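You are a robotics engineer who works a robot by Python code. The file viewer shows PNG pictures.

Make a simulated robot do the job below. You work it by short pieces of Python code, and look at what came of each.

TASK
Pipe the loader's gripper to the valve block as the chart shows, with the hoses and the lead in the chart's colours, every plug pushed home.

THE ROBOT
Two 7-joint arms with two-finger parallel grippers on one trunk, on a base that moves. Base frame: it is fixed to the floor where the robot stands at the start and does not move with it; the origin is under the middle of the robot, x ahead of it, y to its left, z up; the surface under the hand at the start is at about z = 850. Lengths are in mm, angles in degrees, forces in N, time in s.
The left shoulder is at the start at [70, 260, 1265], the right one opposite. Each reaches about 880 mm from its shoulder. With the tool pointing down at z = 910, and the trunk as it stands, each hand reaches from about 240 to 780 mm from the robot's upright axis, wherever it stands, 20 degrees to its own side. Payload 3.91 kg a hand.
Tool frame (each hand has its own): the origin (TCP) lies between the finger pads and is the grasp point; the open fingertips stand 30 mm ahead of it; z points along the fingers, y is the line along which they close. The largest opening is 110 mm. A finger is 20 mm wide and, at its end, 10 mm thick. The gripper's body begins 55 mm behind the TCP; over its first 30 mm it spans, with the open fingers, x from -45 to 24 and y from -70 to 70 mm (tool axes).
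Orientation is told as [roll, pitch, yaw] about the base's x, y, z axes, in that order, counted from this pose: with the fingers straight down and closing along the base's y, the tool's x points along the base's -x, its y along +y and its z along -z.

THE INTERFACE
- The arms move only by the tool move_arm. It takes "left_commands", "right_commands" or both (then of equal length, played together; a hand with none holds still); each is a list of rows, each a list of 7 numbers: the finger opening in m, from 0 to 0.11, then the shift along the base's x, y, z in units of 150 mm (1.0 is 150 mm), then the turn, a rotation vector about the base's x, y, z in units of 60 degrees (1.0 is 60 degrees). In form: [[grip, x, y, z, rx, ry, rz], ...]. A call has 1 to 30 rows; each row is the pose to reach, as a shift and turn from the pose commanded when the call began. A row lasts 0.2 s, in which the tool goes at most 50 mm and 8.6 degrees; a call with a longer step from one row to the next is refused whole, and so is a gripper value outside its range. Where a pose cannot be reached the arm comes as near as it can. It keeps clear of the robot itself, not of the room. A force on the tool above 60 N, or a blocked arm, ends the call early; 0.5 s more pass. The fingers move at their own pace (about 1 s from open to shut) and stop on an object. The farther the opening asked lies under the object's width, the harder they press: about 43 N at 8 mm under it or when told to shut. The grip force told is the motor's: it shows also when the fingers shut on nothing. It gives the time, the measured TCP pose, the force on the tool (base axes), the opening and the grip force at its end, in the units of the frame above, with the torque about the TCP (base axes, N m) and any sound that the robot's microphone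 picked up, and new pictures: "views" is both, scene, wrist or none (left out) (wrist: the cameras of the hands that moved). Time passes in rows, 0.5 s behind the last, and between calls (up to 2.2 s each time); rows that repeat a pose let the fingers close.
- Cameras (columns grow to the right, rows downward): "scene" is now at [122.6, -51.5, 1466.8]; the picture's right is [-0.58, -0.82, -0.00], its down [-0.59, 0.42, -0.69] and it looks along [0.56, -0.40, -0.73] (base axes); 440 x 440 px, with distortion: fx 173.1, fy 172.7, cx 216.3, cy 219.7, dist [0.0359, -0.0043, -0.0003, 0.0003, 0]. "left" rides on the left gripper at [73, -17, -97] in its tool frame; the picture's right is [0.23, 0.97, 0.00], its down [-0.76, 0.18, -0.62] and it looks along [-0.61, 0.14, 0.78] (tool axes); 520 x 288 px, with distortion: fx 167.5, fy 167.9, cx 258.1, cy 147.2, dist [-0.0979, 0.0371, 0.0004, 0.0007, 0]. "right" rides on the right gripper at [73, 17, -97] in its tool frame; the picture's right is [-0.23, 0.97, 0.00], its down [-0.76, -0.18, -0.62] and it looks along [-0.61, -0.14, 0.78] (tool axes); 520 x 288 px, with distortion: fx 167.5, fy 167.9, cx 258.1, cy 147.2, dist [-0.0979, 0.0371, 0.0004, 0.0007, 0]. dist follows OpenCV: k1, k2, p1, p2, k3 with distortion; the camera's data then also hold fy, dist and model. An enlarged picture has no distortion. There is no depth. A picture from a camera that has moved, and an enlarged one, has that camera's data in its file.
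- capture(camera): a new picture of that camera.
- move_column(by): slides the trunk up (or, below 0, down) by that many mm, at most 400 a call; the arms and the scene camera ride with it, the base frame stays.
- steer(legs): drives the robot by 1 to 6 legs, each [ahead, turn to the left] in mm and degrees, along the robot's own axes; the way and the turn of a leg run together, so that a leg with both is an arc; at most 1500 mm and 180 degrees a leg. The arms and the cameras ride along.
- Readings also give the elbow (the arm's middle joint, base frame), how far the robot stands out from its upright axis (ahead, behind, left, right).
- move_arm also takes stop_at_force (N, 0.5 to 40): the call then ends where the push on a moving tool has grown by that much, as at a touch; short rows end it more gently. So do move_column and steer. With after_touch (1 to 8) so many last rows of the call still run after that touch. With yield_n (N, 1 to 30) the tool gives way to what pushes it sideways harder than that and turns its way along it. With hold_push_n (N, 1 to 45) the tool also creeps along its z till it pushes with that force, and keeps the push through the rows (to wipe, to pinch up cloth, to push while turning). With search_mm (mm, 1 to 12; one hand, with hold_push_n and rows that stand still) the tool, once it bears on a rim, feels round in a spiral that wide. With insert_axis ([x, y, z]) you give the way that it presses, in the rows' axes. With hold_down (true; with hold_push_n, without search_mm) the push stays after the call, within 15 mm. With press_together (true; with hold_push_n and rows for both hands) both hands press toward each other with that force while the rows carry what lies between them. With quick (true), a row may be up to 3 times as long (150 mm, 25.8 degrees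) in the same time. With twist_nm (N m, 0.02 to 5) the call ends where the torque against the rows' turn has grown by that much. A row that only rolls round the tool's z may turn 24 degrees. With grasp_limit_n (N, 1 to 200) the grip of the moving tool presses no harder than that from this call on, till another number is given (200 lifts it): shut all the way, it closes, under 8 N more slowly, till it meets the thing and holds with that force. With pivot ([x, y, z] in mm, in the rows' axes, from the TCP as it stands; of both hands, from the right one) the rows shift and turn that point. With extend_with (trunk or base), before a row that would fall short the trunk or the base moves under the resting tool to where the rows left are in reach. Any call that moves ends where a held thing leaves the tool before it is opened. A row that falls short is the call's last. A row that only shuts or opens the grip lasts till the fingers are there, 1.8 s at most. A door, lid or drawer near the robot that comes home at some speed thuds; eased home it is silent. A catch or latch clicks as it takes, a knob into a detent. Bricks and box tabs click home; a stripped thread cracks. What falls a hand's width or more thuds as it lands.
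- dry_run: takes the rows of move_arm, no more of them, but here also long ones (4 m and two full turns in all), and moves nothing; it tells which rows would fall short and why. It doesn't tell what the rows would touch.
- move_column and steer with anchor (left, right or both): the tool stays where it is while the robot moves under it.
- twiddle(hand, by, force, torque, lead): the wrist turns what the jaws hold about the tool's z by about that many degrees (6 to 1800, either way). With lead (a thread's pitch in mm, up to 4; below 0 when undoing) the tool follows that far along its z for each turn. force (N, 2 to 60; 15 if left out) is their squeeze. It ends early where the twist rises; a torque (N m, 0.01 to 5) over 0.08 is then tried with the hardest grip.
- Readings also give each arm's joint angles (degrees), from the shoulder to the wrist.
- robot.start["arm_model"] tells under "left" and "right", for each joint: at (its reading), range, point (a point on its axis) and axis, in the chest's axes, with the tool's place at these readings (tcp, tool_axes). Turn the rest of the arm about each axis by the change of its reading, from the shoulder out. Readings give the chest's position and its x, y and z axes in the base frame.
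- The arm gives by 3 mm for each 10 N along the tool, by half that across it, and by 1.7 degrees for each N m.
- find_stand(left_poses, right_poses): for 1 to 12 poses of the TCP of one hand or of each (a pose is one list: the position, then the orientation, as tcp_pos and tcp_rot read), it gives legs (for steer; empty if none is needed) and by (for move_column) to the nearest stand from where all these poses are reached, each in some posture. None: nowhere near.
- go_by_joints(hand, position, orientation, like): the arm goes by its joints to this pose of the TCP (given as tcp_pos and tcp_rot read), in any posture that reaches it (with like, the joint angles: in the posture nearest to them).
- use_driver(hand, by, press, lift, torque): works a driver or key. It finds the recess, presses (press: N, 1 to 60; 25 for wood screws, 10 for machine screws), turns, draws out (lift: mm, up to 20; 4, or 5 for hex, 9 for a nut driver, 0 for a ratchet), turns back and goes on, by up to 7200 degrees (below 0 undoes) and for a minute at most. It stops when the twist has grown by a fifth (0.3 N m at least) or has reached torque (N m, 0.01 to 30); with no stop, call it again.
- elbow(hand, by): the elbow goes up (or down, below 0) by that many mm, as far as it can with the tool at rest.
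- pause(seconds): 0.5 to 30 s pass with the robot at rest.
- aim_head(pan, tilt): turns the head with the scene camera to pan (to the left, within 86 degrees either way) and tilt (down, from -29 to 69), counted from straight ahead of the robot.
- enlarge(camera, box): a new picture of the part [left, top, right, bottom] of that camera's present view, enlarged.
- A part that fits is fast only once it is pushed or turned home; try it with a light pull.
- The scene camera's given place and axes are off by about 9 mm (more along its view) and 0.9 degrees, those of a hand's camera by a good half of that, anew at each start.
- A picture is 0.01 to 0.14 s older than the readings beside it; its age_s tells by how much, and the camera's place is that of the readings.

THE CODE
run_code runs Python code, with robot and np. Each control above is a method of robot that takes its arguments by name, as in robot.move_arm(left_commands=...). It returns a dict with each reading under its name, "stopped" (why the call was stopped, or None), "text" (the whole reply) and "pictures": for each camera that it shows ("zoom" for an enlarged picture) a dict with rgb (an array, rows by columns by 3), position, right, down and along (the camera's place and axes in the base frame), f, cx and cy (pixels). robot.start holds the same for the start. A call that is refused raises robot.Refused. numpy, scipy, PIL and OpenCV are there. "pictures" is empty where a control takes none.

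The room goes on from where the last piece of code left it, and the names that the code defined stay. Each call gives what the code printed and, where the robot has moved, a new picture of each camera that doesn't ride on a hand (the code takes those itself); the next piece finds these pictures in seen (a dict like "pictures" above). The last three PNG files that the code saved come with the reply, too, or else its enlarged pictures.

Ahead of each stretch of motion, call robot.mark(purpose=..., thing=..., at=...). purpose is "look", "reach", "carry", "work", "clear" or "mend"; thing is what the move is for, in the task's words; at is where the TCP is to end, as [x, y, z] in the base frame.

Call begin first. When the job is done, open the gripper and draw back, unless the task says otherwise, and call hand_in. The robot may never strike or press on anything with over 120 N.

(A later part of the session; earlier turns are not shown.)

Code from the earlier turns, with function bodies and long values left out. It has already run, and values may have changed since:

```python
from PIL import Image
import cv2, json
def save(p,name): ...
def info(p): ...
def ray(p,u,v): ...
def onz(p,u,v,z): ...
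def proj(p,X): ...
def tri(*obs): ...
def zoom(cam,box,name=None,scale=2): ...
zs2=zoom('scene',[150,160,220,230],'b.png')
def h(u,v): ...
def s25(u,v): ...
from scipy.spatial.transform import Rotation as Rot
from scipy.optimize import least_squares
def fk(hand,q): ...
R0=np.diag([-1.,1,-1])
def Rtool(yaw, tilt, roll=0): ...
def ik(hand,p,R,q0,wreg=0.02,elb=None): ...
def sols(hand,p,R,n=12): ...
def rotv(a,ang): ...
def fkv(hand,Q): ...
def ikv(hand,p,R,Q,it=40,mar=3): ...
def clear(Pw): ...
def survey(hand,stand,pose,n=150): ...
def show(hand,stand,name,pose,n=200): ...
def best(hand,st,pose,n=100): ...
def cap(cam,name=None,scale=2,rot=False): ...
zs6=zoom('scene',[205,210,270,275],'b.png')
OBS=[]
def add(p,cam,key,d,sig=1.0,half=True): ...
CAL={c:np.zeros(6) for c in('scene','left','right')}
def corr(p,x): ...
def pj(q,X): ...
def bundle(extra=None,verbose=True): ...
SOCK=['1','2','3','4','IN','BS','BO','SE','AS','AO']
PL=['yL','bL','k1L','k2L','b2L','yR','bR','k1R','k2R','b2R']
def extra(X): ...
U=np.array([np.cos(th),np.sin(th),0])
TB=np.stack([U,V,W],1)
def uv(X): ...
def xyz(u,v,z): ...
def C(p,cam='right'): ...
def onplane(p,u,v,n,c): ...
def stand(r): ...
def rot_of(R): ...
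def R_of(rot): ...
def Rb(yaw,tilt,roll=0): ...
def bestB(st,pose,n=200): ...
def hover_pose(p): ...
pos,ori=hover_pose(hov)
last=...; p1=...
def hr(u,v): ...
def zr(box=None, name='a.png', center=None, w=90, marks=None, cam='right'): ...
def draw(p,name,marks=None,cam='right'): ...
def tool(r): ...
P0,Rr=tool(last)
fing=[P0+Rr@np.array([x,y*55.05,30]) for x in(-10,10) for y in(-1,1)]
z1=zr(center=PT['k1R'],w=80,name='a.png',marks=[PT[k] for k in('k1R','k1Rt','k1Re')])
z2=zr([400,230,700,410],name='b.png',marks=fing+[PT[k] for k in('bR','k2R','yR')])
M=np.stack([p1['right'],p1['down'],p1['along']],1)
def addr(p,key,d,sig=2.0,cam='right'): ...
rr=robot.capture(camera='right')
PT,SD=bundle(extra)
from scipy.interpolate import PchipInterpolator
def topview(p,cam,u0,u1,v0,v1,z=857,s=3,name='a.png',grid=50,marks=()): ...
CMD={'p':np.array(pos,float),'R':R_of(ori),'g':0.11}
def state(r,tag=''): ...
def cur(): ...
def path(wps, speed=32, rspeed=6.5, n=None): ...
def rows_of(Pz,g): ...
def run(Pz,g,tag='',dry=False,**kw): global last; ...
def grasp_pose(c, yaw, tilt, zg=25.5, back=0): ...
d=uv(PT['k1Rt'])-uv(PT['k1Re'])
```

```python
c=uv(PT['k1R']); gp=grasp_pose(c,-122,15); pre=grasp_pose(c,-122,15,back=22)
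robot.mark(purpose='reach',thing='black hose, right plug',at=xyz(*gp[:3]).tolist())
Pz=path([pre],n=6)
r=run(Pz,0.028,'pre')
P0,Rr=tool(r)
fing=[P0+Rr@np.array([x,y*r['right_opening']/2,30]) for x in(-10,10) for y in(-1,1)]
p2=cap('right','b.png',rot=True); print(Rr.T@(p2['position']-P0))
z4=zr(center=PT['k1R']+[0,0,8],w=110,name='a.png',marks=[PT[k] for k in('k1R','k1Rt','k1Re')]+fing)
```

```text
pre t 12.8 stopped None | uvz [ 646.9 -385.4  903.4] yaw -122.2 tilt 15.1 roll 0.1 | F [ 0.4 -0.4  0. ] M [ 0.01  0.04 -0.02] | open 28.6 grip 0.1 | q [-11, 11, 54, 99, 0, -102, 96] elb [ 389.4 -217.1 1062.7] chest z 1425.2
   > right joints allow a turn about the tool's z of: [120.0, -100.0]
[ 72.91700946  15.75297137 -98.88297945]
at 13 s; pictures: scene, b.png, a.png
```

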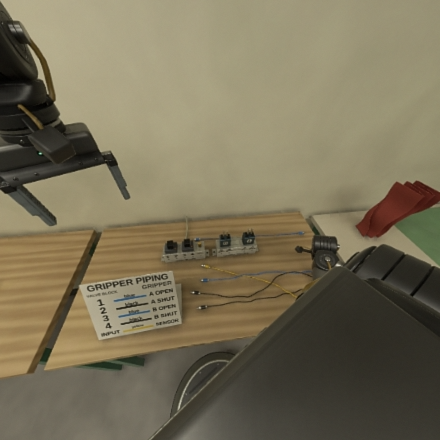

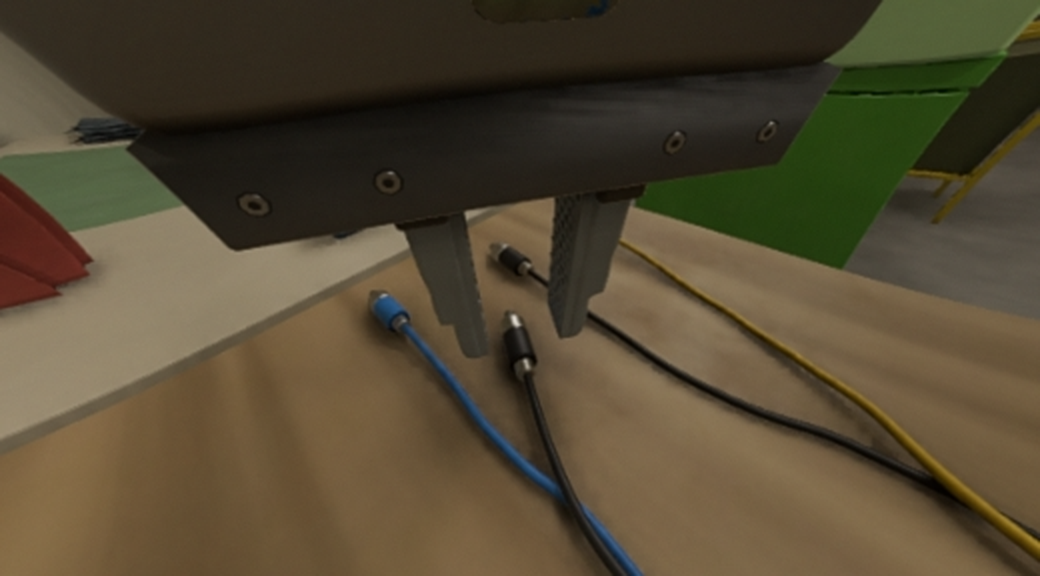

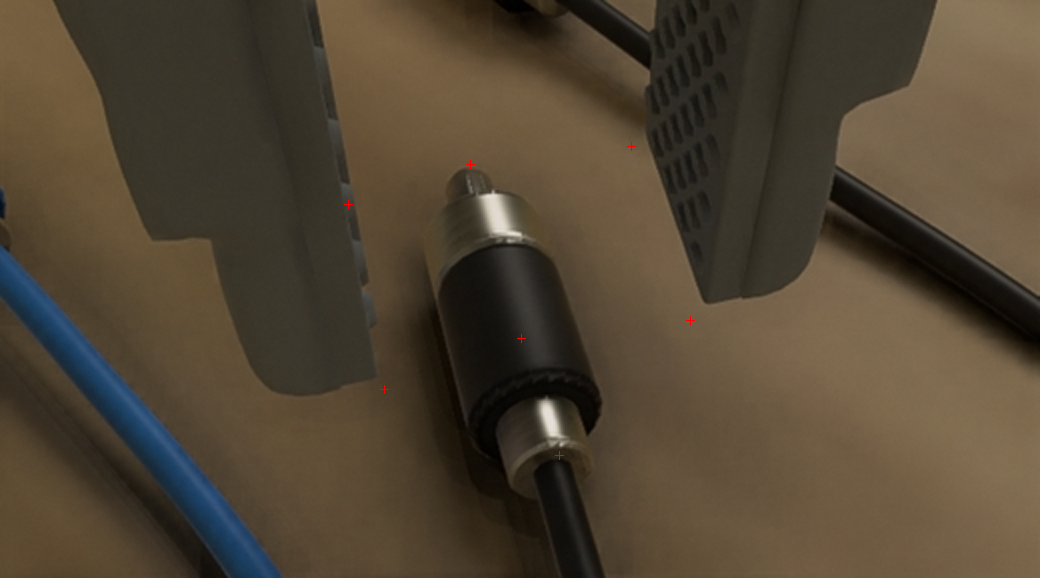

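```python
addr(z4,'r3',{'k1Rt':(466,175),'k1R':(513,349),'k1Re':(552,467)},sig=3)
backs=[17,11,6,3,1.5,0,-1.2,-2.4,-3.6,-4.8,-6]
Pz=np.array([grasp_pose(c,-122,15,back=b) for b in backs])
r=run(Pz,0.028,'touch',stop_at_force=2.5); print(gp)
p3=cap('right'); P0,Rr=tool(r); print(uv(p3['position']-Rr@np.array([72.5,17,-97.5])))
z5=zr(center=PT['k1R']+[0,0,4],w=110,name='a.png',marks=[PT[k] for k in('k1R','k1Rt','k1Re')])
```

```text
touch t 15.3 stopped stopped in row 10 (right hand): the force on the tool changed by as much as was asked; the commanded pose now lies on the row's line, as far along as the tool got | uvz [ 643.  -391.6  881. ] yaw -122.2 tilt 15.1 roll 0.2 | F [ 0.3 -0.   0.2] M [-0.02  0.03  0.  ] | open 28.6 grip 0.0 | q [-11, 10, 54, 95, 0, -98, 96] elb [ 386.3 -214.4 1060.7] chest z 1425.2
   > right joints allow a turn about the tool's z of: [130.0, -130.0]
   > stopped in row 10 (right hand): the force on the tool changed by as much as was asked; the commanded pose now lies on the row's line, as far along as the tool got
[ 643.79740655 -389.60297954  883.83110857 -122.           15.
    0.        ]
[ 643.1 -390.2  881.3]
at 15 s; pictures: scene, a.png
```

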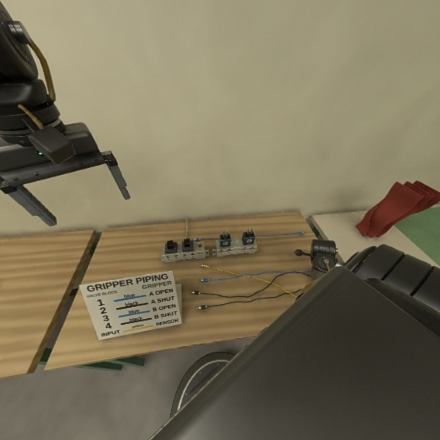

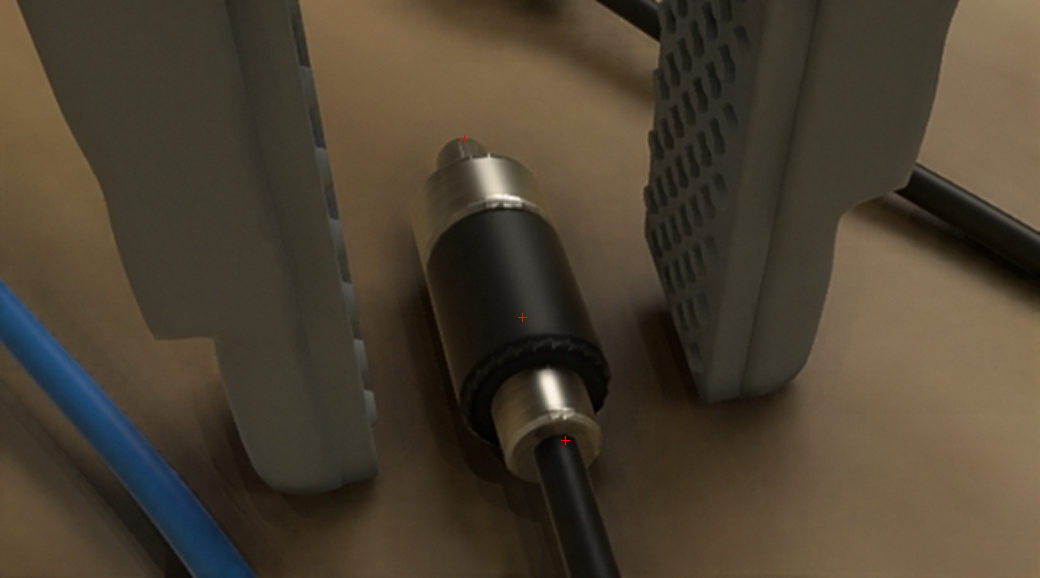

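```python
addr(z5,'r4',{'k1Rt':(460,144),'k1R':(515,321),'k1Re':(556,446)},sig=3)
g0=grasp_pose(c,-122,15,back=-2.9); CMD['p']=xyz(*g0[:3]); CMD['R']=Rb(*g0[3:])
g1=g0+np.array([0,0,0.6,0,0,0])
r=run(np.array([g1]*4),0.0,'shut')
z6=zr(center=PT['k1R']+[0,0,4],w=110,name='a.png',marks=[PT[k] for k in('k1R','k1Rt','k1Re')])
```

```text
shut t 16.6 stopped None | uvz [ 644.1 -390.3  882.4] yaw -122.2 tilt 15.1 roll 0.2 | F [ 0.  -0.7  0.5] M [-0.02  0.03  0.01] | open 12.2 grip 42.6 | q [-11, 10, 54, 95, 0, -98, 96] elb [ 389.1 -216.3 1060.8] chest z 1425.2
   > right joints allow a turn about the tool's z of: [130.0, -130.0]
at 17 s; pictures: scene, a.png
```

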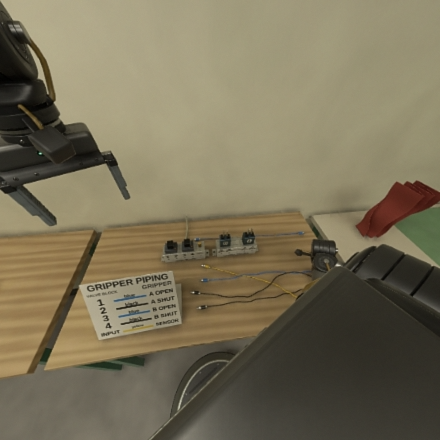

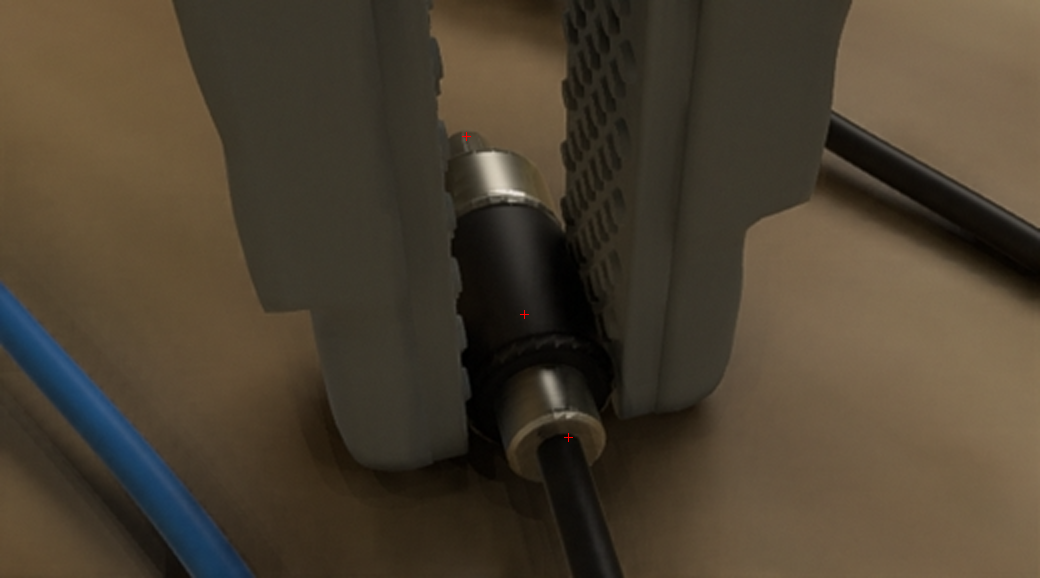

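```python
PT,SD=bundle(extra)
for k in SOCK[:1]+SOCK[-2:]+['Gbr','VBbr']+[p+s for p in('k1R',) for s in('t','','e')]: print(k,uv(PT[k]),SD[k].round(1))
c=uv(PT['k1R']); HOLD=Rtool(-122,15).T@(c-g1[:3]); print('plug centre in tool',HOLD); HOLD[1]=0
def plug_pose(cen,yaw,tilt,roll=0): return np.array([*(np.array(cen,float)-Rtool(yaw,tilt,roll)@HOLD),yaw,tilt,roll])
s=uv(PT['AS']); tgt=plug_pose(s+[-27.5-25,0,2],0,15); print(tgt)
Pz=path([(645,-384,915,-119,15,2),(668,-305,938,-85,15,3),(712,-180,935,-35,15,0),tgt],speed=26)
print(len(Pz)); r=run(Pz,0,dry=True)
```

```text
scene [-4.64 -9.42 -3.26 -0.48 -0.23 -0.21] [2.27 2.58 2.14 0.18 0.18 0.15]
left [ 1.73 -1.21  5.53 -0.28  0.27 -0.1 ] [2.05 2.19 2.43 0.2  0.21 0.17]
right [-1.57 -0.6   0.96  0.17 -0.03  0.66] [1.23 1.58 1.73 0.17 0.17 0.16]
rms 0.3842656058668165
1 [806.8 282.7 882.8] [2.1 1.7 2.4]
AS [806.8 -95.3 882.8] [1.3 1.2 2.4]
AO [ 806.7 -134.5  882.8] [1.3 1.1 2.4]
Gbr [ 807.2 -155.9  852.5] [1.5 1.2 2.7]
VBbr [807.4 105.5 852.6] [1.8 1.4 2.7]
k1Rt [ 625.4 -419.   857.8] [1.1 1.1 2.2]
k1R [ 640.3 -395.8  857.4] [1.  1.  2.2]
k1Re [ 648.4 -382.6  857.4] [1.  1.  2.3]
plug centre in tool [ 0.12967477  0.31795156 25.04991658]
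[747.94186072 -95.3        909.02992367   0.          15.
   0.        ]
22
every row is in reach
at 17 s; pictures: scene
```

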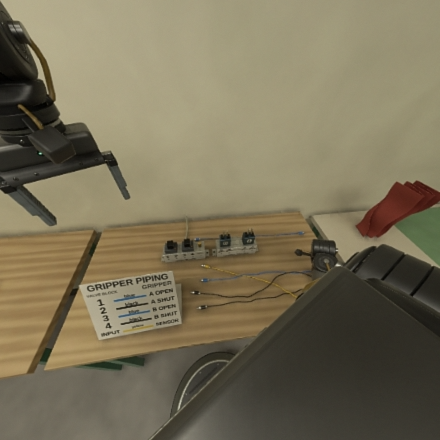

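```python
robot.mark(purpose='carry',thing='black hose plug to A SHUT',at=xyz(*tgt[:3]).tolist())
r=run(Pz,0,'carry')
p4=cap('right','b.png',rot=True)
P0,Rr=tool(r); print(uv(p4['position']-Rr@np.array([72.5,17,-97.5])))
cen=CMD['p']+CMD['R']@HOLD
z7=zr(center=cen+20*U,w=130,name='a.png',marks=[PT[k] for k in SOCK]+[cen,cen+27.5*U,cen-15.5*U])
zoom('scene',[185,215,335,320],'c.png');
```

```text
carry t 21.4 stopped None | uvz [748.9 -95.8 908.8] yaw -0.1 tilt 14.9 roll 0.3 | F [ 0.7  0.2 -0.9] M [0.01 0.   0.01] | open 12.2 grip 42.7 | q [-1, -4, 36, 108, -35, -90, 26] elb [ 403.5  -97.3 1048. ] chest z 1425.4
   > right joints allow a turn about the tool's z of: [220.0, -230.0]
[747.4 -95.9 907.7]
at 23 s; pictures: scene, b.png, a.png, c.png
```

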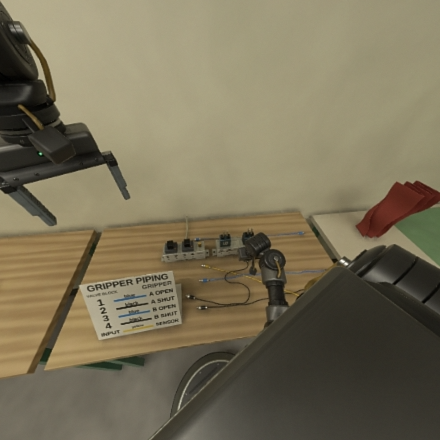

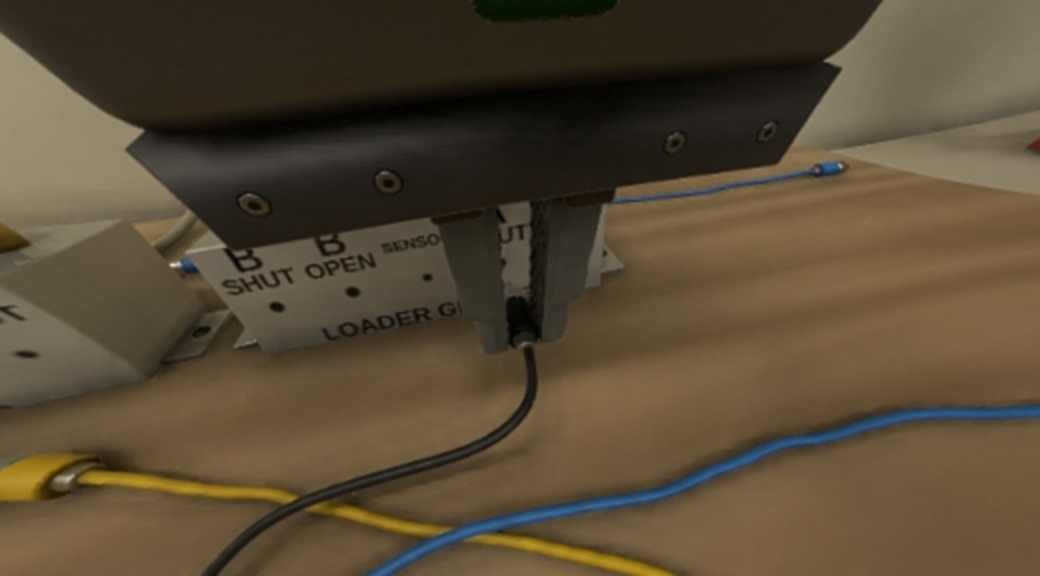

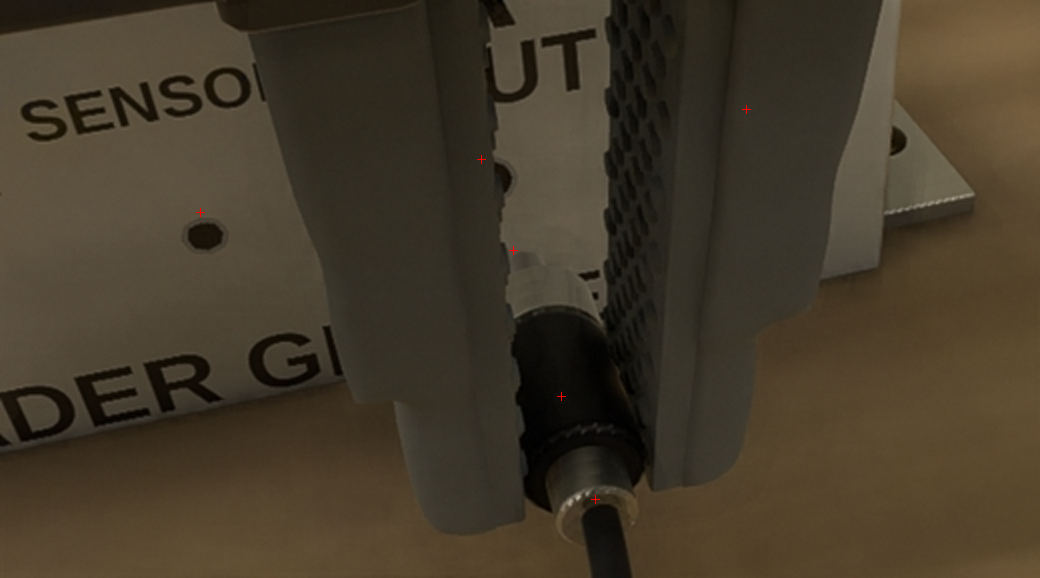

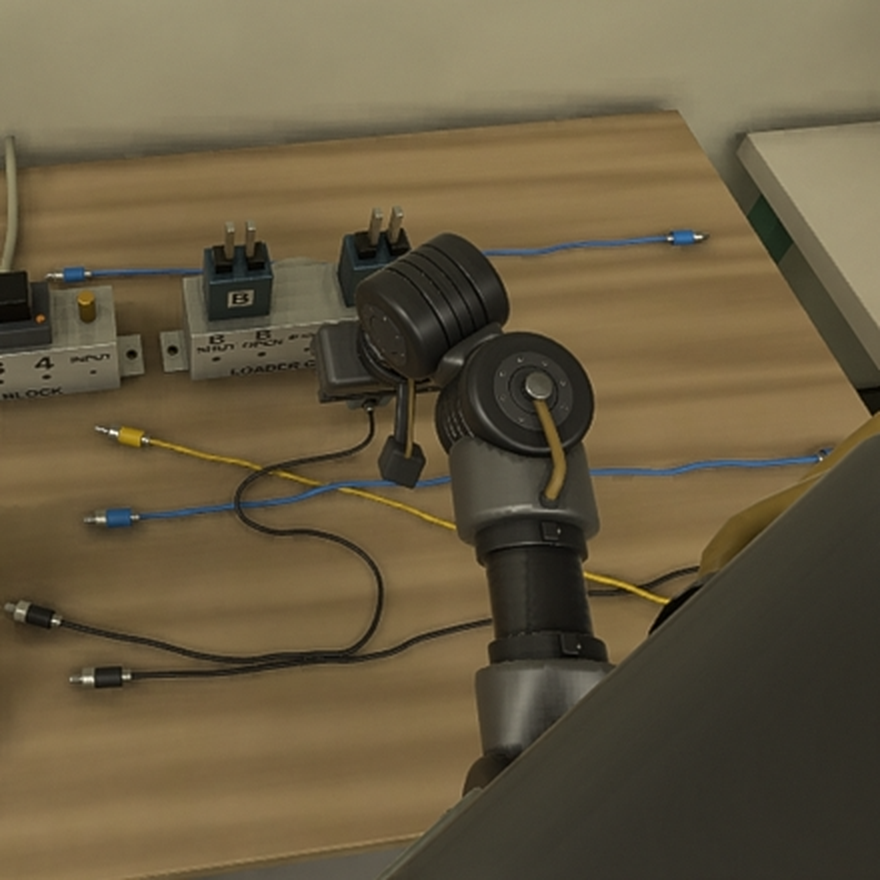

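```python
z8=zr([230,240,470,375],name='a.png',marks=[PT[k] for k in SOCK])
z9=zr([0,280,220,420],name='b.png',marks=[PT[k] for k in SOCK+['VBbr','scrV']])
z10=zr([440,250,600,350],name='c.png')
```

```text
at 23 s; pictures: a.png, b.png, c.png
```

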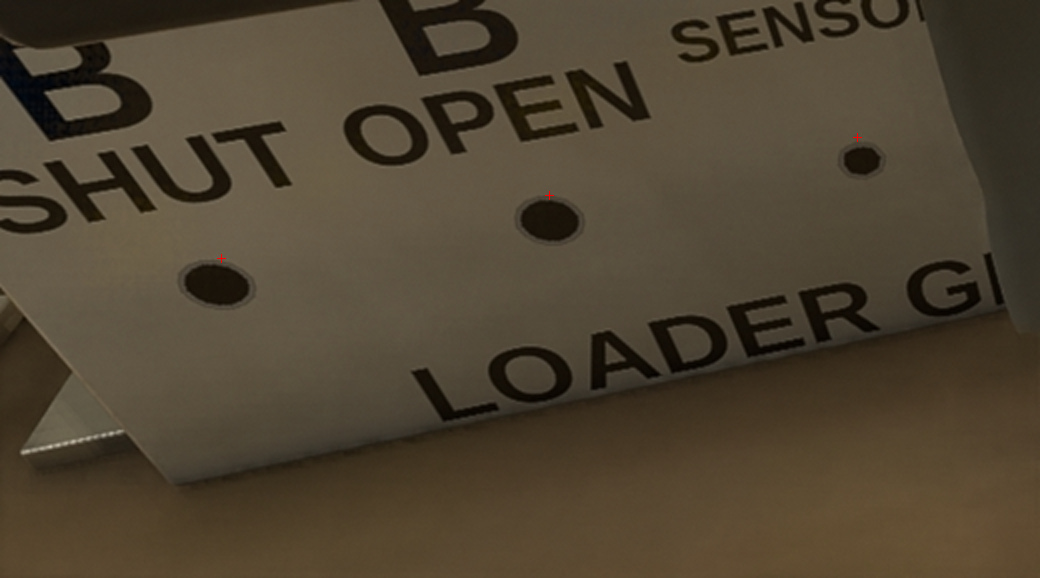

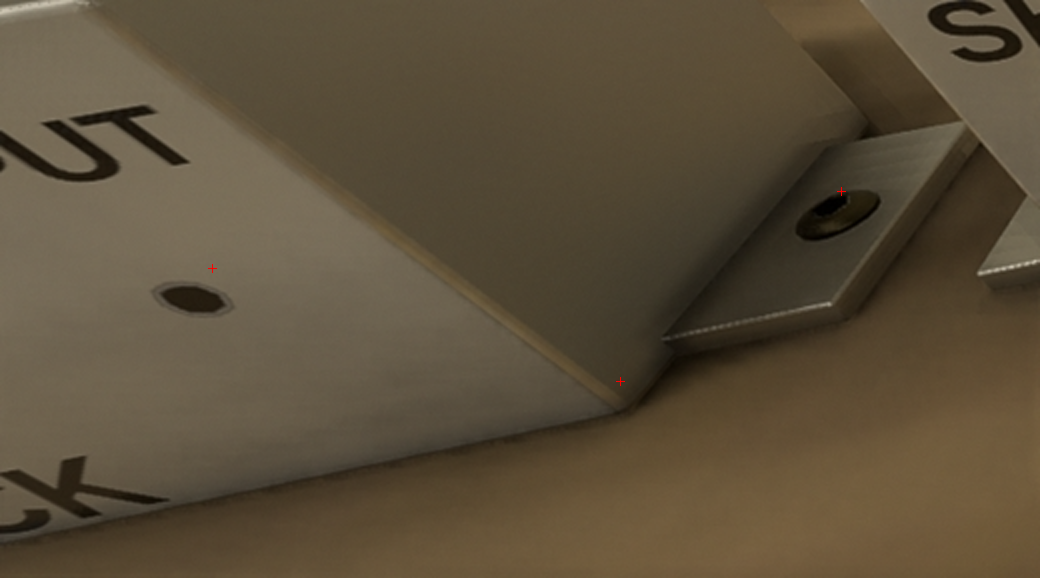

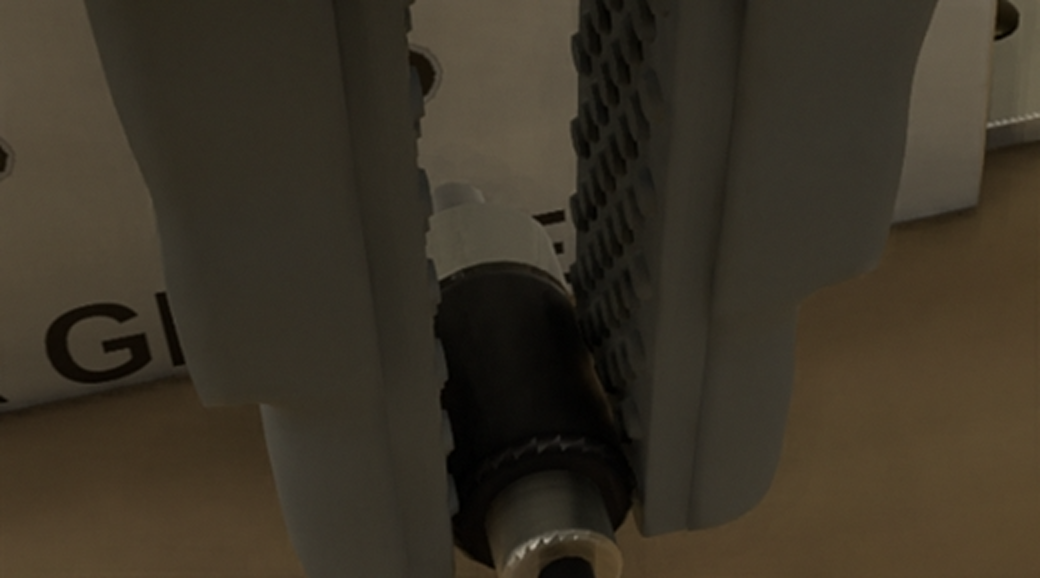

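```python
addr(z8,'r5',{'BS':(217,284),'BO':(550,220),'SE':(861,160),'Gbl':(177,485)},sig=0.7)
addr(z9,'r5',{'IN':(193,299),'VBbr':(622,411),'VBtr':(88,3)},sig=1.5)
addr(z7,'r5',{'Gbr':(878,266)},sig=1.5)
add(zs2,'scene','s0',{'Gbl':(243,660)}); add(zs6,'scene','s1',{'Gbl':(168,597)})
import inspect
def bundle(extra=None,verbose=True):
    from collections import defaultdict
    by=defaultdict(list)
    for o in OBS: by[o[3]].append(o)
    names=[k for k in by if len(set(o[2] for o in by[k]))>1]
    keys=sorted(set(o[2] for o in OBS)); cams=['scene','left','right']
    X0=np.array([tri(*[(corr(o[0],CAL[o[1]]),o[4],o[5]) for o in by[k]])[0] for k in names])
    groups=defaultdict(list)
    for o in OBS:
        if o[3] in names: groups[id(o[0])].append(o)
    G=[(g[0][0],cams.index(g[0][1]),keys.index(g[0][2]),[names.index(o[3]) for o in g],np.array([[o[4],o[5]] for o in g]),np.array([o[6] for o in g])) for g in groups.values()]
    nk=len(keys)
    def f(x):
        C_=x[:18].reshape(3,6); K=x[18:18+6*nk].reshape(nk,6); X=x[18+6*nk:].reshape(-1,3); e=[]
        for p,ci,ki,idx,uv_,sg in G:
            e.append(((pj(corr(p,C_[ci]+K[ki]),X[idx])-uv_)/sg[:,None]).ravel())
        e.append((C_/np.array([[5,5,7,.55,.55,.55],[3,3,4,.33,.33,.33],[3,3,4,.33,.33,.33]])).ravel())
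        sk=np.array([[1,1,1,.1,.1,.1] if k in('s0','l0','r0','s1','l1','r1') else [.6,.6,.6,.1,.1,.1] for k in keys])
        e.append((K/sk).ravel())
        if extra: e.append(extra(dict(zip(names,X))))
        return np.concatenate(e)
    s=least_squares(f,np.concatenate([np.concatenate([CAL[c] for c in cams]),np.zeros(6*nk),X0.ravel()]),loss='soft_l1',f_scale=1.5,x_scale='jac',max_nfev=40)
    cov=np.linalg.pinv(s.jac.T@s.jac); sd=np.sqrt(np.diag(cov))
    for i,c in enumerate(cams):
        CAL[c]=s.x[6*i:6*i+6]
        if verbose: print(c,CAL[c].round(2),sd[6*i:6*i+6].round(2))
    global KP
    KP=dict(zip(keys,s.x[18:18+6*nk].reshape(nk,6)))
    if verbose: print('rms',np.sqrt(np.mean(s.fun**2))); print({k:v.round(2).tolist() for k,v in KP.items() if k[0]=='r'})
    X=s.x[18+6*nk:].reshape(-1,3)
    return dict(zip(names,X)),dict(zip(names,sd[18+6*nk:].reshape(-1,3)))
def extra(X):
    zs=np.array([X[k][2] for k in SOCK]); zp=np.array([X[k][2] for k in PL if k in X])
    zb=np.array([X[k][2] for k in('Gbl','Gbr','VBbr')])
    return np.concatenate([(zs-zs.mean())/0.1,(zp-857.2)/1.5,(zb-850.2)/1.0])
PT,SD=bundle(extra)
for k in SOCK+['Gbr','Gbl','VBbr','VBtr']+[p+s for p in('k1R',) for s in('t','','e')]: print(k,uv(PT[k]),SD[k].round(1))
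```

```text
scene [-4.05 -9.77 -2.88 -0.65 -0.21 -0.34] [2.27 2.3  1.93 0.16 0.17 0.15]
left [ 1.61 -2.1   5.83 -0.1   0.34 -0.1 ] [2.07 2.08 2.15 0.18 0.21 0.17]
right [-1.91  0.59  1.97  0.43  0.    0.57] [0.8  0.88 1.07 0.14 0.14 0.15]
rms 0.3923231537256204
{'r0': [-0.71, -0.43, -0.63, 0.04, -0.06, 0.03], 'r1': [0.3, -1.09, 0.39, 0.03, 0.06, -0.01], 'r2': [0.05, -0.06, -0.07, 0.01, 0.01, 0.01], 'r3': [-0.08, 0.35, 0.05, -0.03, -0.01, -0.0], 'r4': [-0.04, -0.26, -0.03, 0.02, -0.0, -0.0], 'r5': [0.12, 0.55, 0.17, -0.04, -0.01, 0.02]}
1 [803.9 281.7 881.6] [1.6 1.5 0.6]
2 [804.1 243.  881.6] [1.6 1.5 0.6]
3 [804.1 203.9 881.6] [1.4 1.4 0.6]
4 [804.1 164.5 881.6] [1.4 1.3 0.6]
IN [804.2 125.4 881.6] [1.2 1.2 0.6]
BS [804.6  21.4 881.6] [1.1 1.1 0.6]
BO [804.7 -17.7 881.6] [1.  1.  0.6]
SE [804.7 -56.8 881.6] [1.  1.  0.6]
AS [804.8 -95.8 881.6] [1.  1.  0.6]
AO [ 804.8 -135.   881.6] [1.  1.  0.6]
Gbr [ 805.6 -156.5  850.5] [1.  1.  0.8]
Gbl [805.6  42.6 850. ] [1.3 1.1 0.7]
VBbr [805.6 104.8 850.2] [1.3 1.2 0.7]
VBtr [805.7 104.6 918.6] [1.2 1.2 0.7]
k1Rt [ 624.4 -419.8  857.1] [0.9 0.8 1.1]
k1R [ 639.1 -396.7  856.6] [0.9 0.7 1. ]
k1Re [ 647.2 -383.3  856.7] [0.9 0.7 1.2]
at 23 s; pictures: none, as the robot has not moved
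```

```python
def camM(q): return np.stack([q['right'],q['down'],q['along']],1)
def tocam(q,X): return camM(q).T@(X-q['position'])
def fromcam(q,x): return q['position']+camM(q)@x
q6=C(z6); 
tipc=tocam(q6,onz(q6,*hr(463,137),856.8)); endc=tocam(q6,onz(q6,*hr(557,447),856.8))
print('at grasp',uv(fromcam(q6,tipc)),uv(fromcam(q6,endc)),np.linalg.norm(tipc-endc))
def rp(q,X): u,v=pj(q,X)[0]; return (round(1039-(2*u+.5),1),round(577-(2*v+.5),1))
q7=corr(z7,CAL['right']+KP['r5'])
print('now px',rp(q7,fromcam(q7,tipc)),rp(q7,fromcam(q7,endc)),'hole',rp(q7,PT['AS']))
print('now',uv(fromcam(q7,tipc)),uv(fromcam(q7,endc)),'hole',uv(PT['AS']))
print('tip in tool (cmd)',CMD['R'].T@(fromcam(q7,tipc)-CMD['p']),CMD['R'].T@(fromcam(q7,endc)-CMD['p']))
print('tip in tool (grasp cmd)',Rb(*g1[3:]).T@(fromcam(q6,tipc)-xyz(*g1[:3])),Rb(*g1[3:]).T@(fromcam(q6,endc)-xyz(*g1[:3])))
# hole size
o=onplane(C(z8),*hr(520,219),U,804.7); o2=onplane(C(z8),*hr(579,221),U,804.7); print('hole dia',np.linalg.norm(o-o2))
o=onplane(C(z8),*hr(843,160),U,804.7); o2=onplane(C(z8),*hr(880,160),U,804.7); print('small hole dia',np.linalg.norm(o-o2))
```

```text
at grasp [ 623.2 -421.   856.8] [ 647.5 -383.5  856.8] 44.59510844279553
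now px (np.float64(521.1), np.float64(256.4)) (np.float64(599.6), np.float64(515.4)) hole (np.float64(486.9), np.float64(180.5))
now [785.2 -96.9 882.3] [740.6 -96.2 882.4] hole [804.8 -95.8 881.6]
tip in tool (cmd) [-29.0680517   -1.62226335  35.44183201] [13.98658759 -0.90596575 23.84404554]
tip in tool (grasp cmd) [-29.05312641  -0.82463328  33.4905903 ] [14.01690358 -0.10962792 21.95001055]
hole dia 6.758811423440741
small hole dia 4.673640536160578
at 23 s; pictures: none, as the robot has not moved
```

```python
a=cur(); b=a+np.array([16.6,1.1,-0.7,0,0,0])
robot.mark(purpose='carry',thing='black hose plug into A SHUT',at=xyz(*(b[:3]+[13,0,0])).tolist())
r=run(path([b],n=4),0,'near',stop_at_force=4)
def look(name='a.png',sock=None,w=60):
    p=cap('right'); q=C(p); tip=fromcam(q,tipc)
    P0,Rr=tool(last)
    print('cam tcp',uv(p['position']-Rr@np.array([72.5,17,-97.5])),'tip',uv(tip),'cmd',cur().round(1))
    return zr(center=tip-6*U,w=w,name=name,marks=[tip,fromcam(q,endc)]+([PT[sock]] if sock else []))
z11=look(sock='AS')
z12=zr([230,240,470,400],name='b.png',marks=[PT[k] for k in SOCK])
```

```text
near t 24.7 stopped None | uvz [763.8 -95.2 908.2] yaw -0.2 tilt 14.9 roll 0.2 | F [ 0.3 -0.9  0. ] M [ 0.04 -0.01  0.01] | open 12.2 grip 43.3 | q [0, -2, 35, 105, -34, -90, 27] elb [ 419.8  -99.6 1047. ] chest z 1425.4
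   > right joints allow a turn about the tool's z of: [230.0, -230.0]
cam tcp [764.3 -94.3 909.5] tip [801.8 -94.9 883.7] cmd [764.5 -94.2 908.3  -0.   15.    0. ]
at 25 s; pictures: scene, a.png, b.png
```

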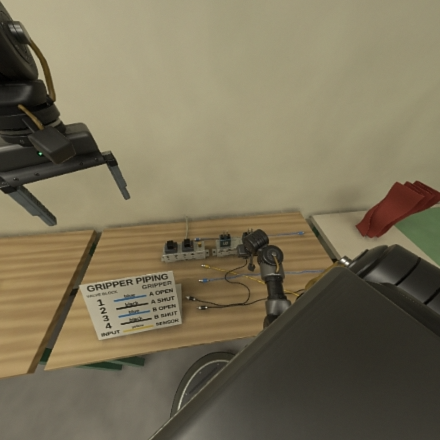

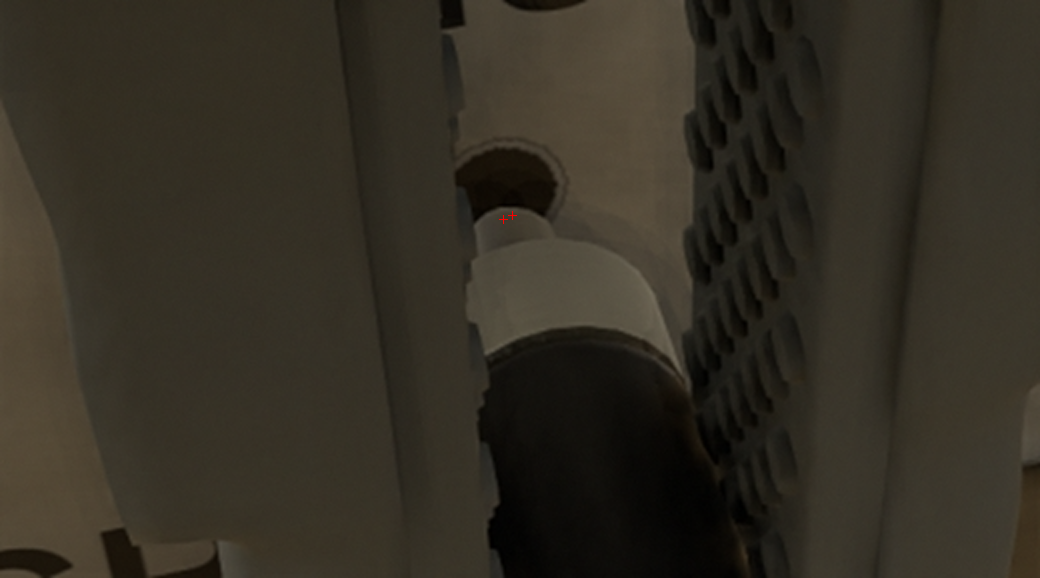

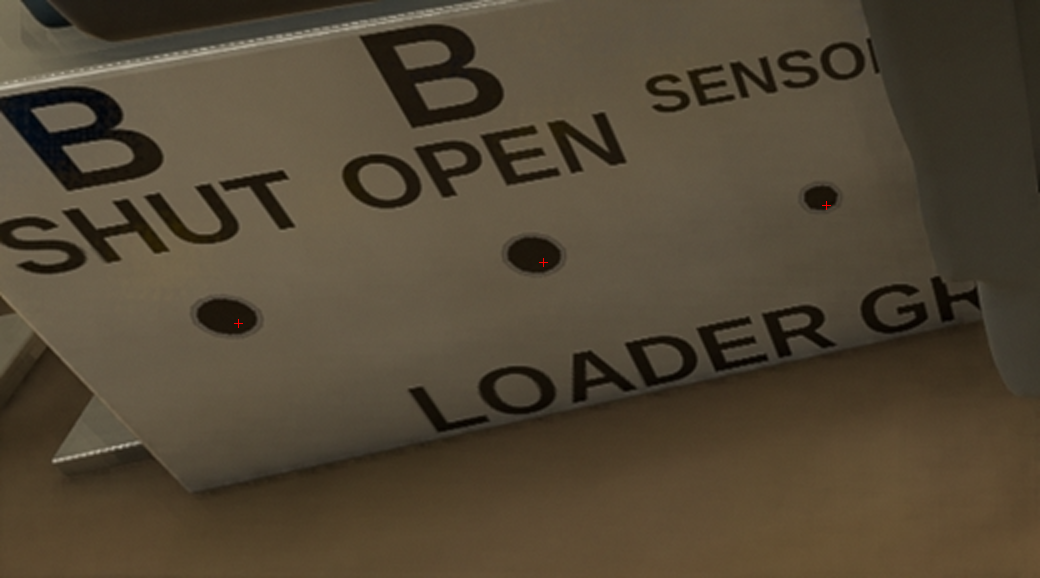

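```python
addr(z12,'r6',{'BS':(227,316),'BO':(534,255),'SE':(820,198),'Gbl':(190,492)},sig=0.7)
addr(z11,'r6',{'AS':(507,183)},sig=2)
a=cur(); 
robot.mark(purpose='work',thing='push black hose plug home in A SHUT',at=xyz(*(a[:3]+[13,0,0])).tolist())
Pz=np.array([a+np.array([d,-0.5,0.3,0,0,0]) for d in np.arange(1.5,18.1,1.5)])
r=run(Pz,0,'push',stop_at_force=8)
z13=look(sock='AS')
```

```text
push t 27.5 stopped stopped in row 11 (right hand): the force on the tool changed by as much as was asked; the commanded pose now lies on the row's line, as far along as the tool got | uvz [775.  -94.5 908.2] yaw -0.2 tilt 14.5 roll -0.1 | F [-0.4 -1.1  0.1] M [-0.05  0.07 -0.07] | open 12.2 grip 43.2 | q [2, -1, 34, 103, -33, -90, 27] elb [ 430.9 -102.5 1047.1] chest z 1425.4
   > right joints allow a turn about the tool's z of: [230.0, -240.0]
   > stopped in row 11 (right hand): the force on the tool changed by as much as was asked; the commanded pose now lies on the row's line, as far along as the tool got
cam tcp [774.  -94.5 908.4] tip [811.5 -95.2 882.6] cmd [ 7.750e+02 -9.450e+01  9.082e+02 -2.000e-01  1.450e+01 -1.000e-01]
at 27 s; pictures: scene, a.png
```

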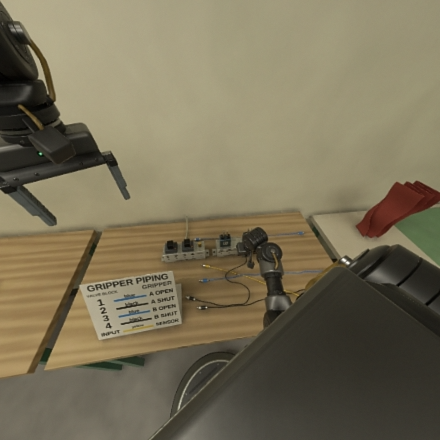

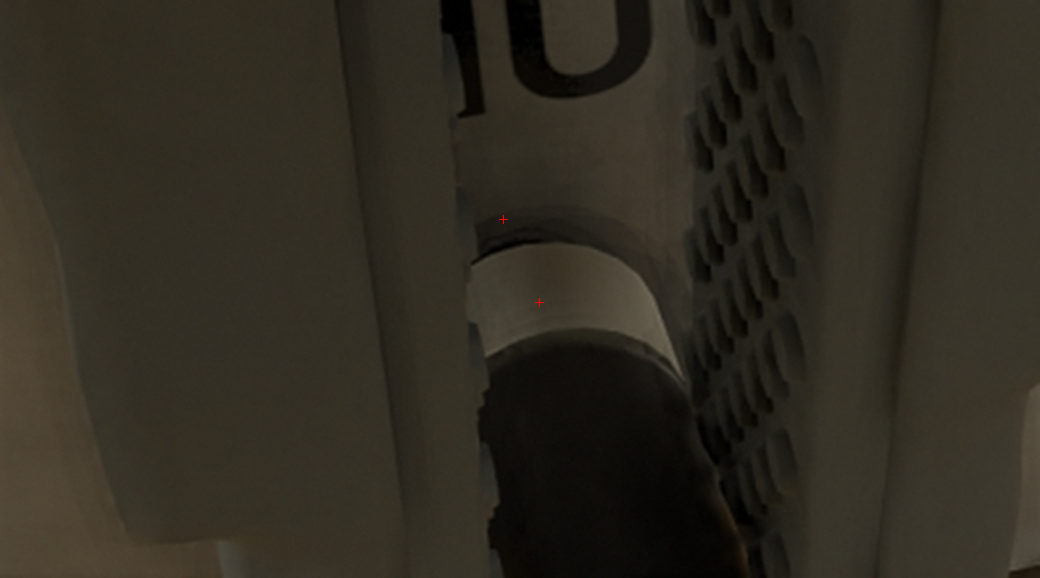

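```python
np.set_printoptions(suppress=True,linewidth=200)
a=cur()
Pz=np.array([a+np.array([d,0,0,0,0,0]) for d in np.arange(1.5,15.1,1.5)])
r=run(Pz,0,'push',stop_at_force=25)
z14=look(sock='AS')
z15=zr([230,240,470,400],name='b.png',marks=[PT[k] for k in SOCK])
```

```text
push t 29.7 stopped None | uvz [779.9 -95.8 908.5] yaw -0.1 tilt 13.6 roll -0.3 | F [-23.5  -1.    0.4] M [-0.01  0.52  0.01] | open 12.2 grip 43.1 | q [3, 0, 34, 101, -33, -91, 27] elb [ 438.3 -106.1 1049.2] chest z 1425.0
   > right joints allow a turn about the tool's z of: [240.0, -240.0]
   > heard: snap
cam tcp [779.5 -95.2 907.7] tip [816.3 -96.4 881. ] cmd [790.  -94.5 908.2  -0.2  14.5  -0.1]
at 30 s; pictures: scene, a.png, b.png
```

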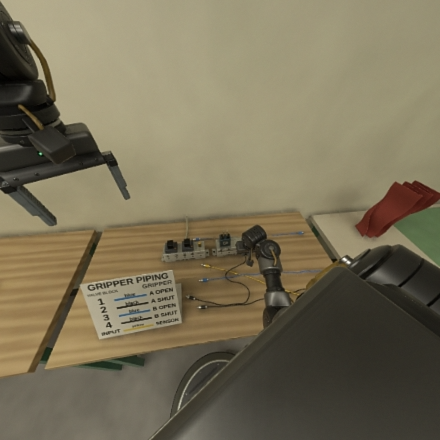

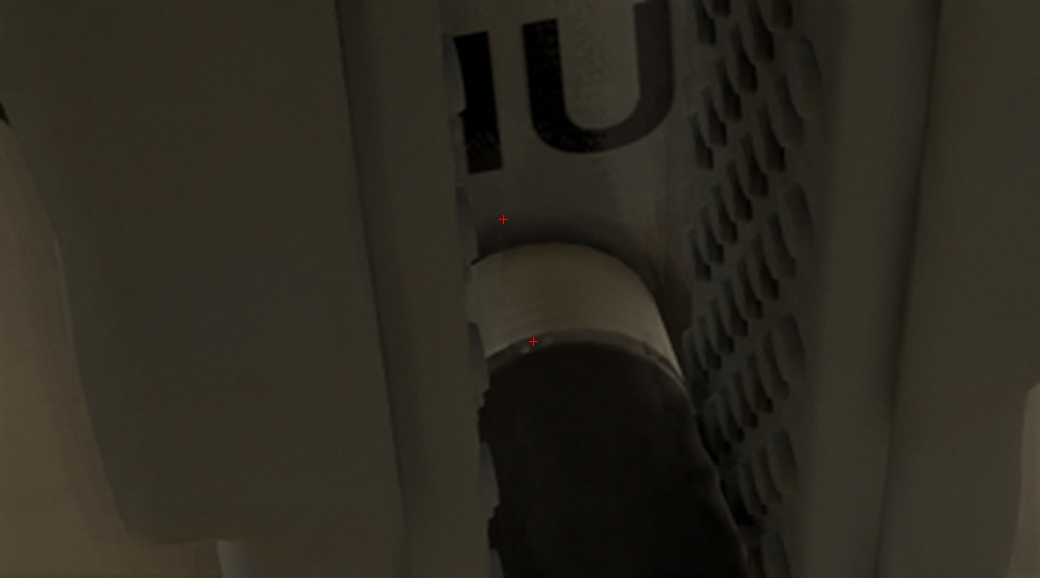

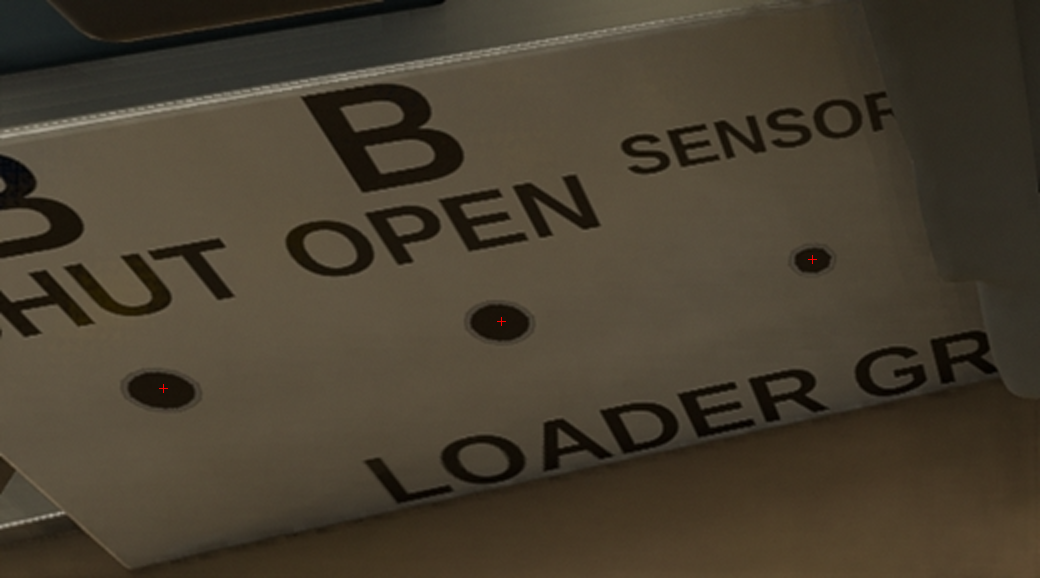

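```python
addr(z15,'r7',{'BS':(161,390),'BO':(500,322),'SE':(812,260),'Gbl':(130,570)},sig=0.7)
a=cur(); b=a.copy(); b[0]=776.5; b[1]=-95.0
robot.mark(purpose='work',thing='light pull on black hose plug in A SHUT',at=xyz(*b[:3]).tolist())
Pz=np.array([a+(b-a)*s for s in(0.4,0.75,1,1,1)])
r=run(Pz,0,'pull')
z16=look(sock='AS')
```

```text
pull t 30.8 stopped None | uvz [779.4 -95.5 907.8] yaw -0.3 tilt 15.0 roll -0.1 | F [ 3.1 -1.9 -2.4] M [-0.05 -0.01 -0.06] | open 12.2 grip 42.8 | q [2, 0, 33, 103, -33, -89, 28] elb [ 432.7 -107.6 1048.5] chest z 1425.7
   > right joints allow a turn about the tool's z of: [230.0, -240.0]
cam tcp [779.2 -95.8 907.8] tip [816.6 -96.4 881.9] cmd [776.5 -95.  908.2  -0.2  14.5  -0.1]
at 31 s; pictures: scene, a.png
```

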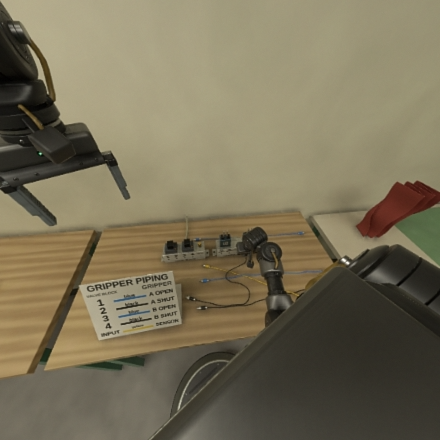

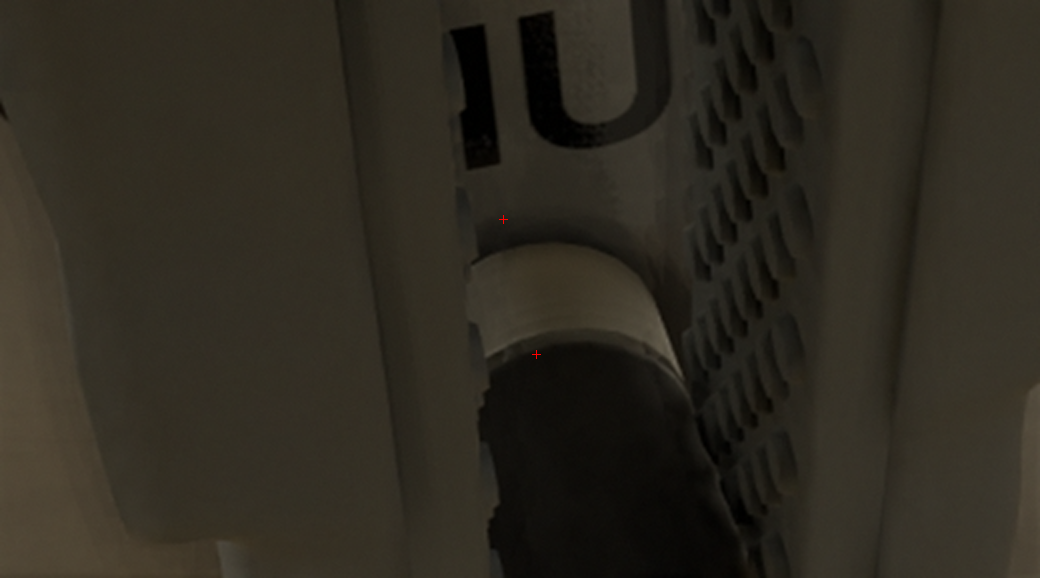

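```python
PT,SD=bundle(extra,verbose=False); print(CAL['right'].round(2))
for k in SOCK+['bRt','bR','bRe','yRt','yR','yRe','k2Rt','k2R','k2Re']: print(k,uv(PT[k]))
def release(v,u=778.3,z=907.6,tilt=14.8,yaw=0,op=0.026):
    n=np.array([u,v,z,yaw,tilt,0]); return np.array([n,n,n]),[0,op,op]
c=uv(PT['bR']); c[2]=856.7; d=uv(PT['bRt'])-uv(PT['bRe']); yw=np.degrees(np.arctan2(d[1],d[0])); print(yw)
ZG=25.8
pre=grasp_pose(c,yw,15,ZG,back=22)
robot.mark(purpose='clear',thing='black hose plug in A SHUT',at=xyz(770,-95.5,938).tolist())
Pz,g=release(-95.5)
r=run(np.vstack([Pz,[[776,-95.5,916,0,15,0],[772,-95.5,932,0,15,0]]]),g+[0.026,0.028],'release')
robot.mark(purpose='reach',thing='blue hose, right plug',at=xyz(*grasp_pose(c,yw,15,ZG)[:3]).tolist())
Pz=path([(748,-140,952,-10,15,0),(705,-290,950,-50,15,0),(672,-425,930,yw+3,15,0),pre],speed=36,rspeed=7)
r=run(Pz,0.030,'pre')
p5=cap('right','b.png',rot=True)
z17=zr(center=xyz(*c)+[0,0,8],w=110,name='a.png',marks=[PT[k] for k in('bR','bRt','bRe')])
zoom('scene',[185,215,305,320],'c.png');
```

```text
[-1.98  0.12  2.71  0.42 -0.    0.6 ]
1 [803.8 281.1 881.6]
2 [804.  242.5 881.6]
3 [804.1 203.4 881.6]
4 [804.1 164.1 881.6]
IN [804.1 125.  881.6]
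BS [804.4  21.1 881.6]
BO [804.5 -17.9 881.6]
SE [804.4 -56.8 881.6]
AS [805.1 -96.3 881.6]
AO [ 804.6 -135.1  881.6]
bRt [ 668.2 -496.5  856.8]
bR [ 668.7 -470.4  856.9]
bRe [ 668.9 -453.1  857.4]
yRt [ 516.4 -461.3  856.2]
yR [ 521.3 -430.1  857.1]
yRe [ 524.6 -414.5  856.5]
k2Rt [ 585.1 -479.9  856. ]
k2R [ 587.9 -452.6  857.1]
k2Re [ 590.3 -436.4  856.8]
-90.92404535277262
release t 32.9 stopped None | uvz [772.4 -97.6 932.3] yaw 0.3 tilt 15.6 roll 0.0 | F [-0.  -0.5 -0.2] M [-0.02  0.02  0.03] | open 28.5 grip 0.1 | q [3, -4, 38, 108, -34, -94, 23] elb [ 426.5  -81.1 1048. ] chest z 1426.2
   > right joints allow a turn about the tool's z of: [210.0, -220.0]
pre t 36.6 stopped None | uvz [ 671.  -459.1  905.2] yaw -90.8 tilt 15.3 roll 0.1 | F [-0.1 -0.3  0.3] M [-0.01  0.01  0.01] | open 30.1 grip 0.0 | q [-7, 14, 66, 90, -6, -91, 60] elb [ 419.1 -226.3 1070.7] chest z 1425.2
   > right joints allow a turn about the tool's z of: [190.0, -300.0]
at 37 s; pictures: scene, b.png, a.png, c.png
```

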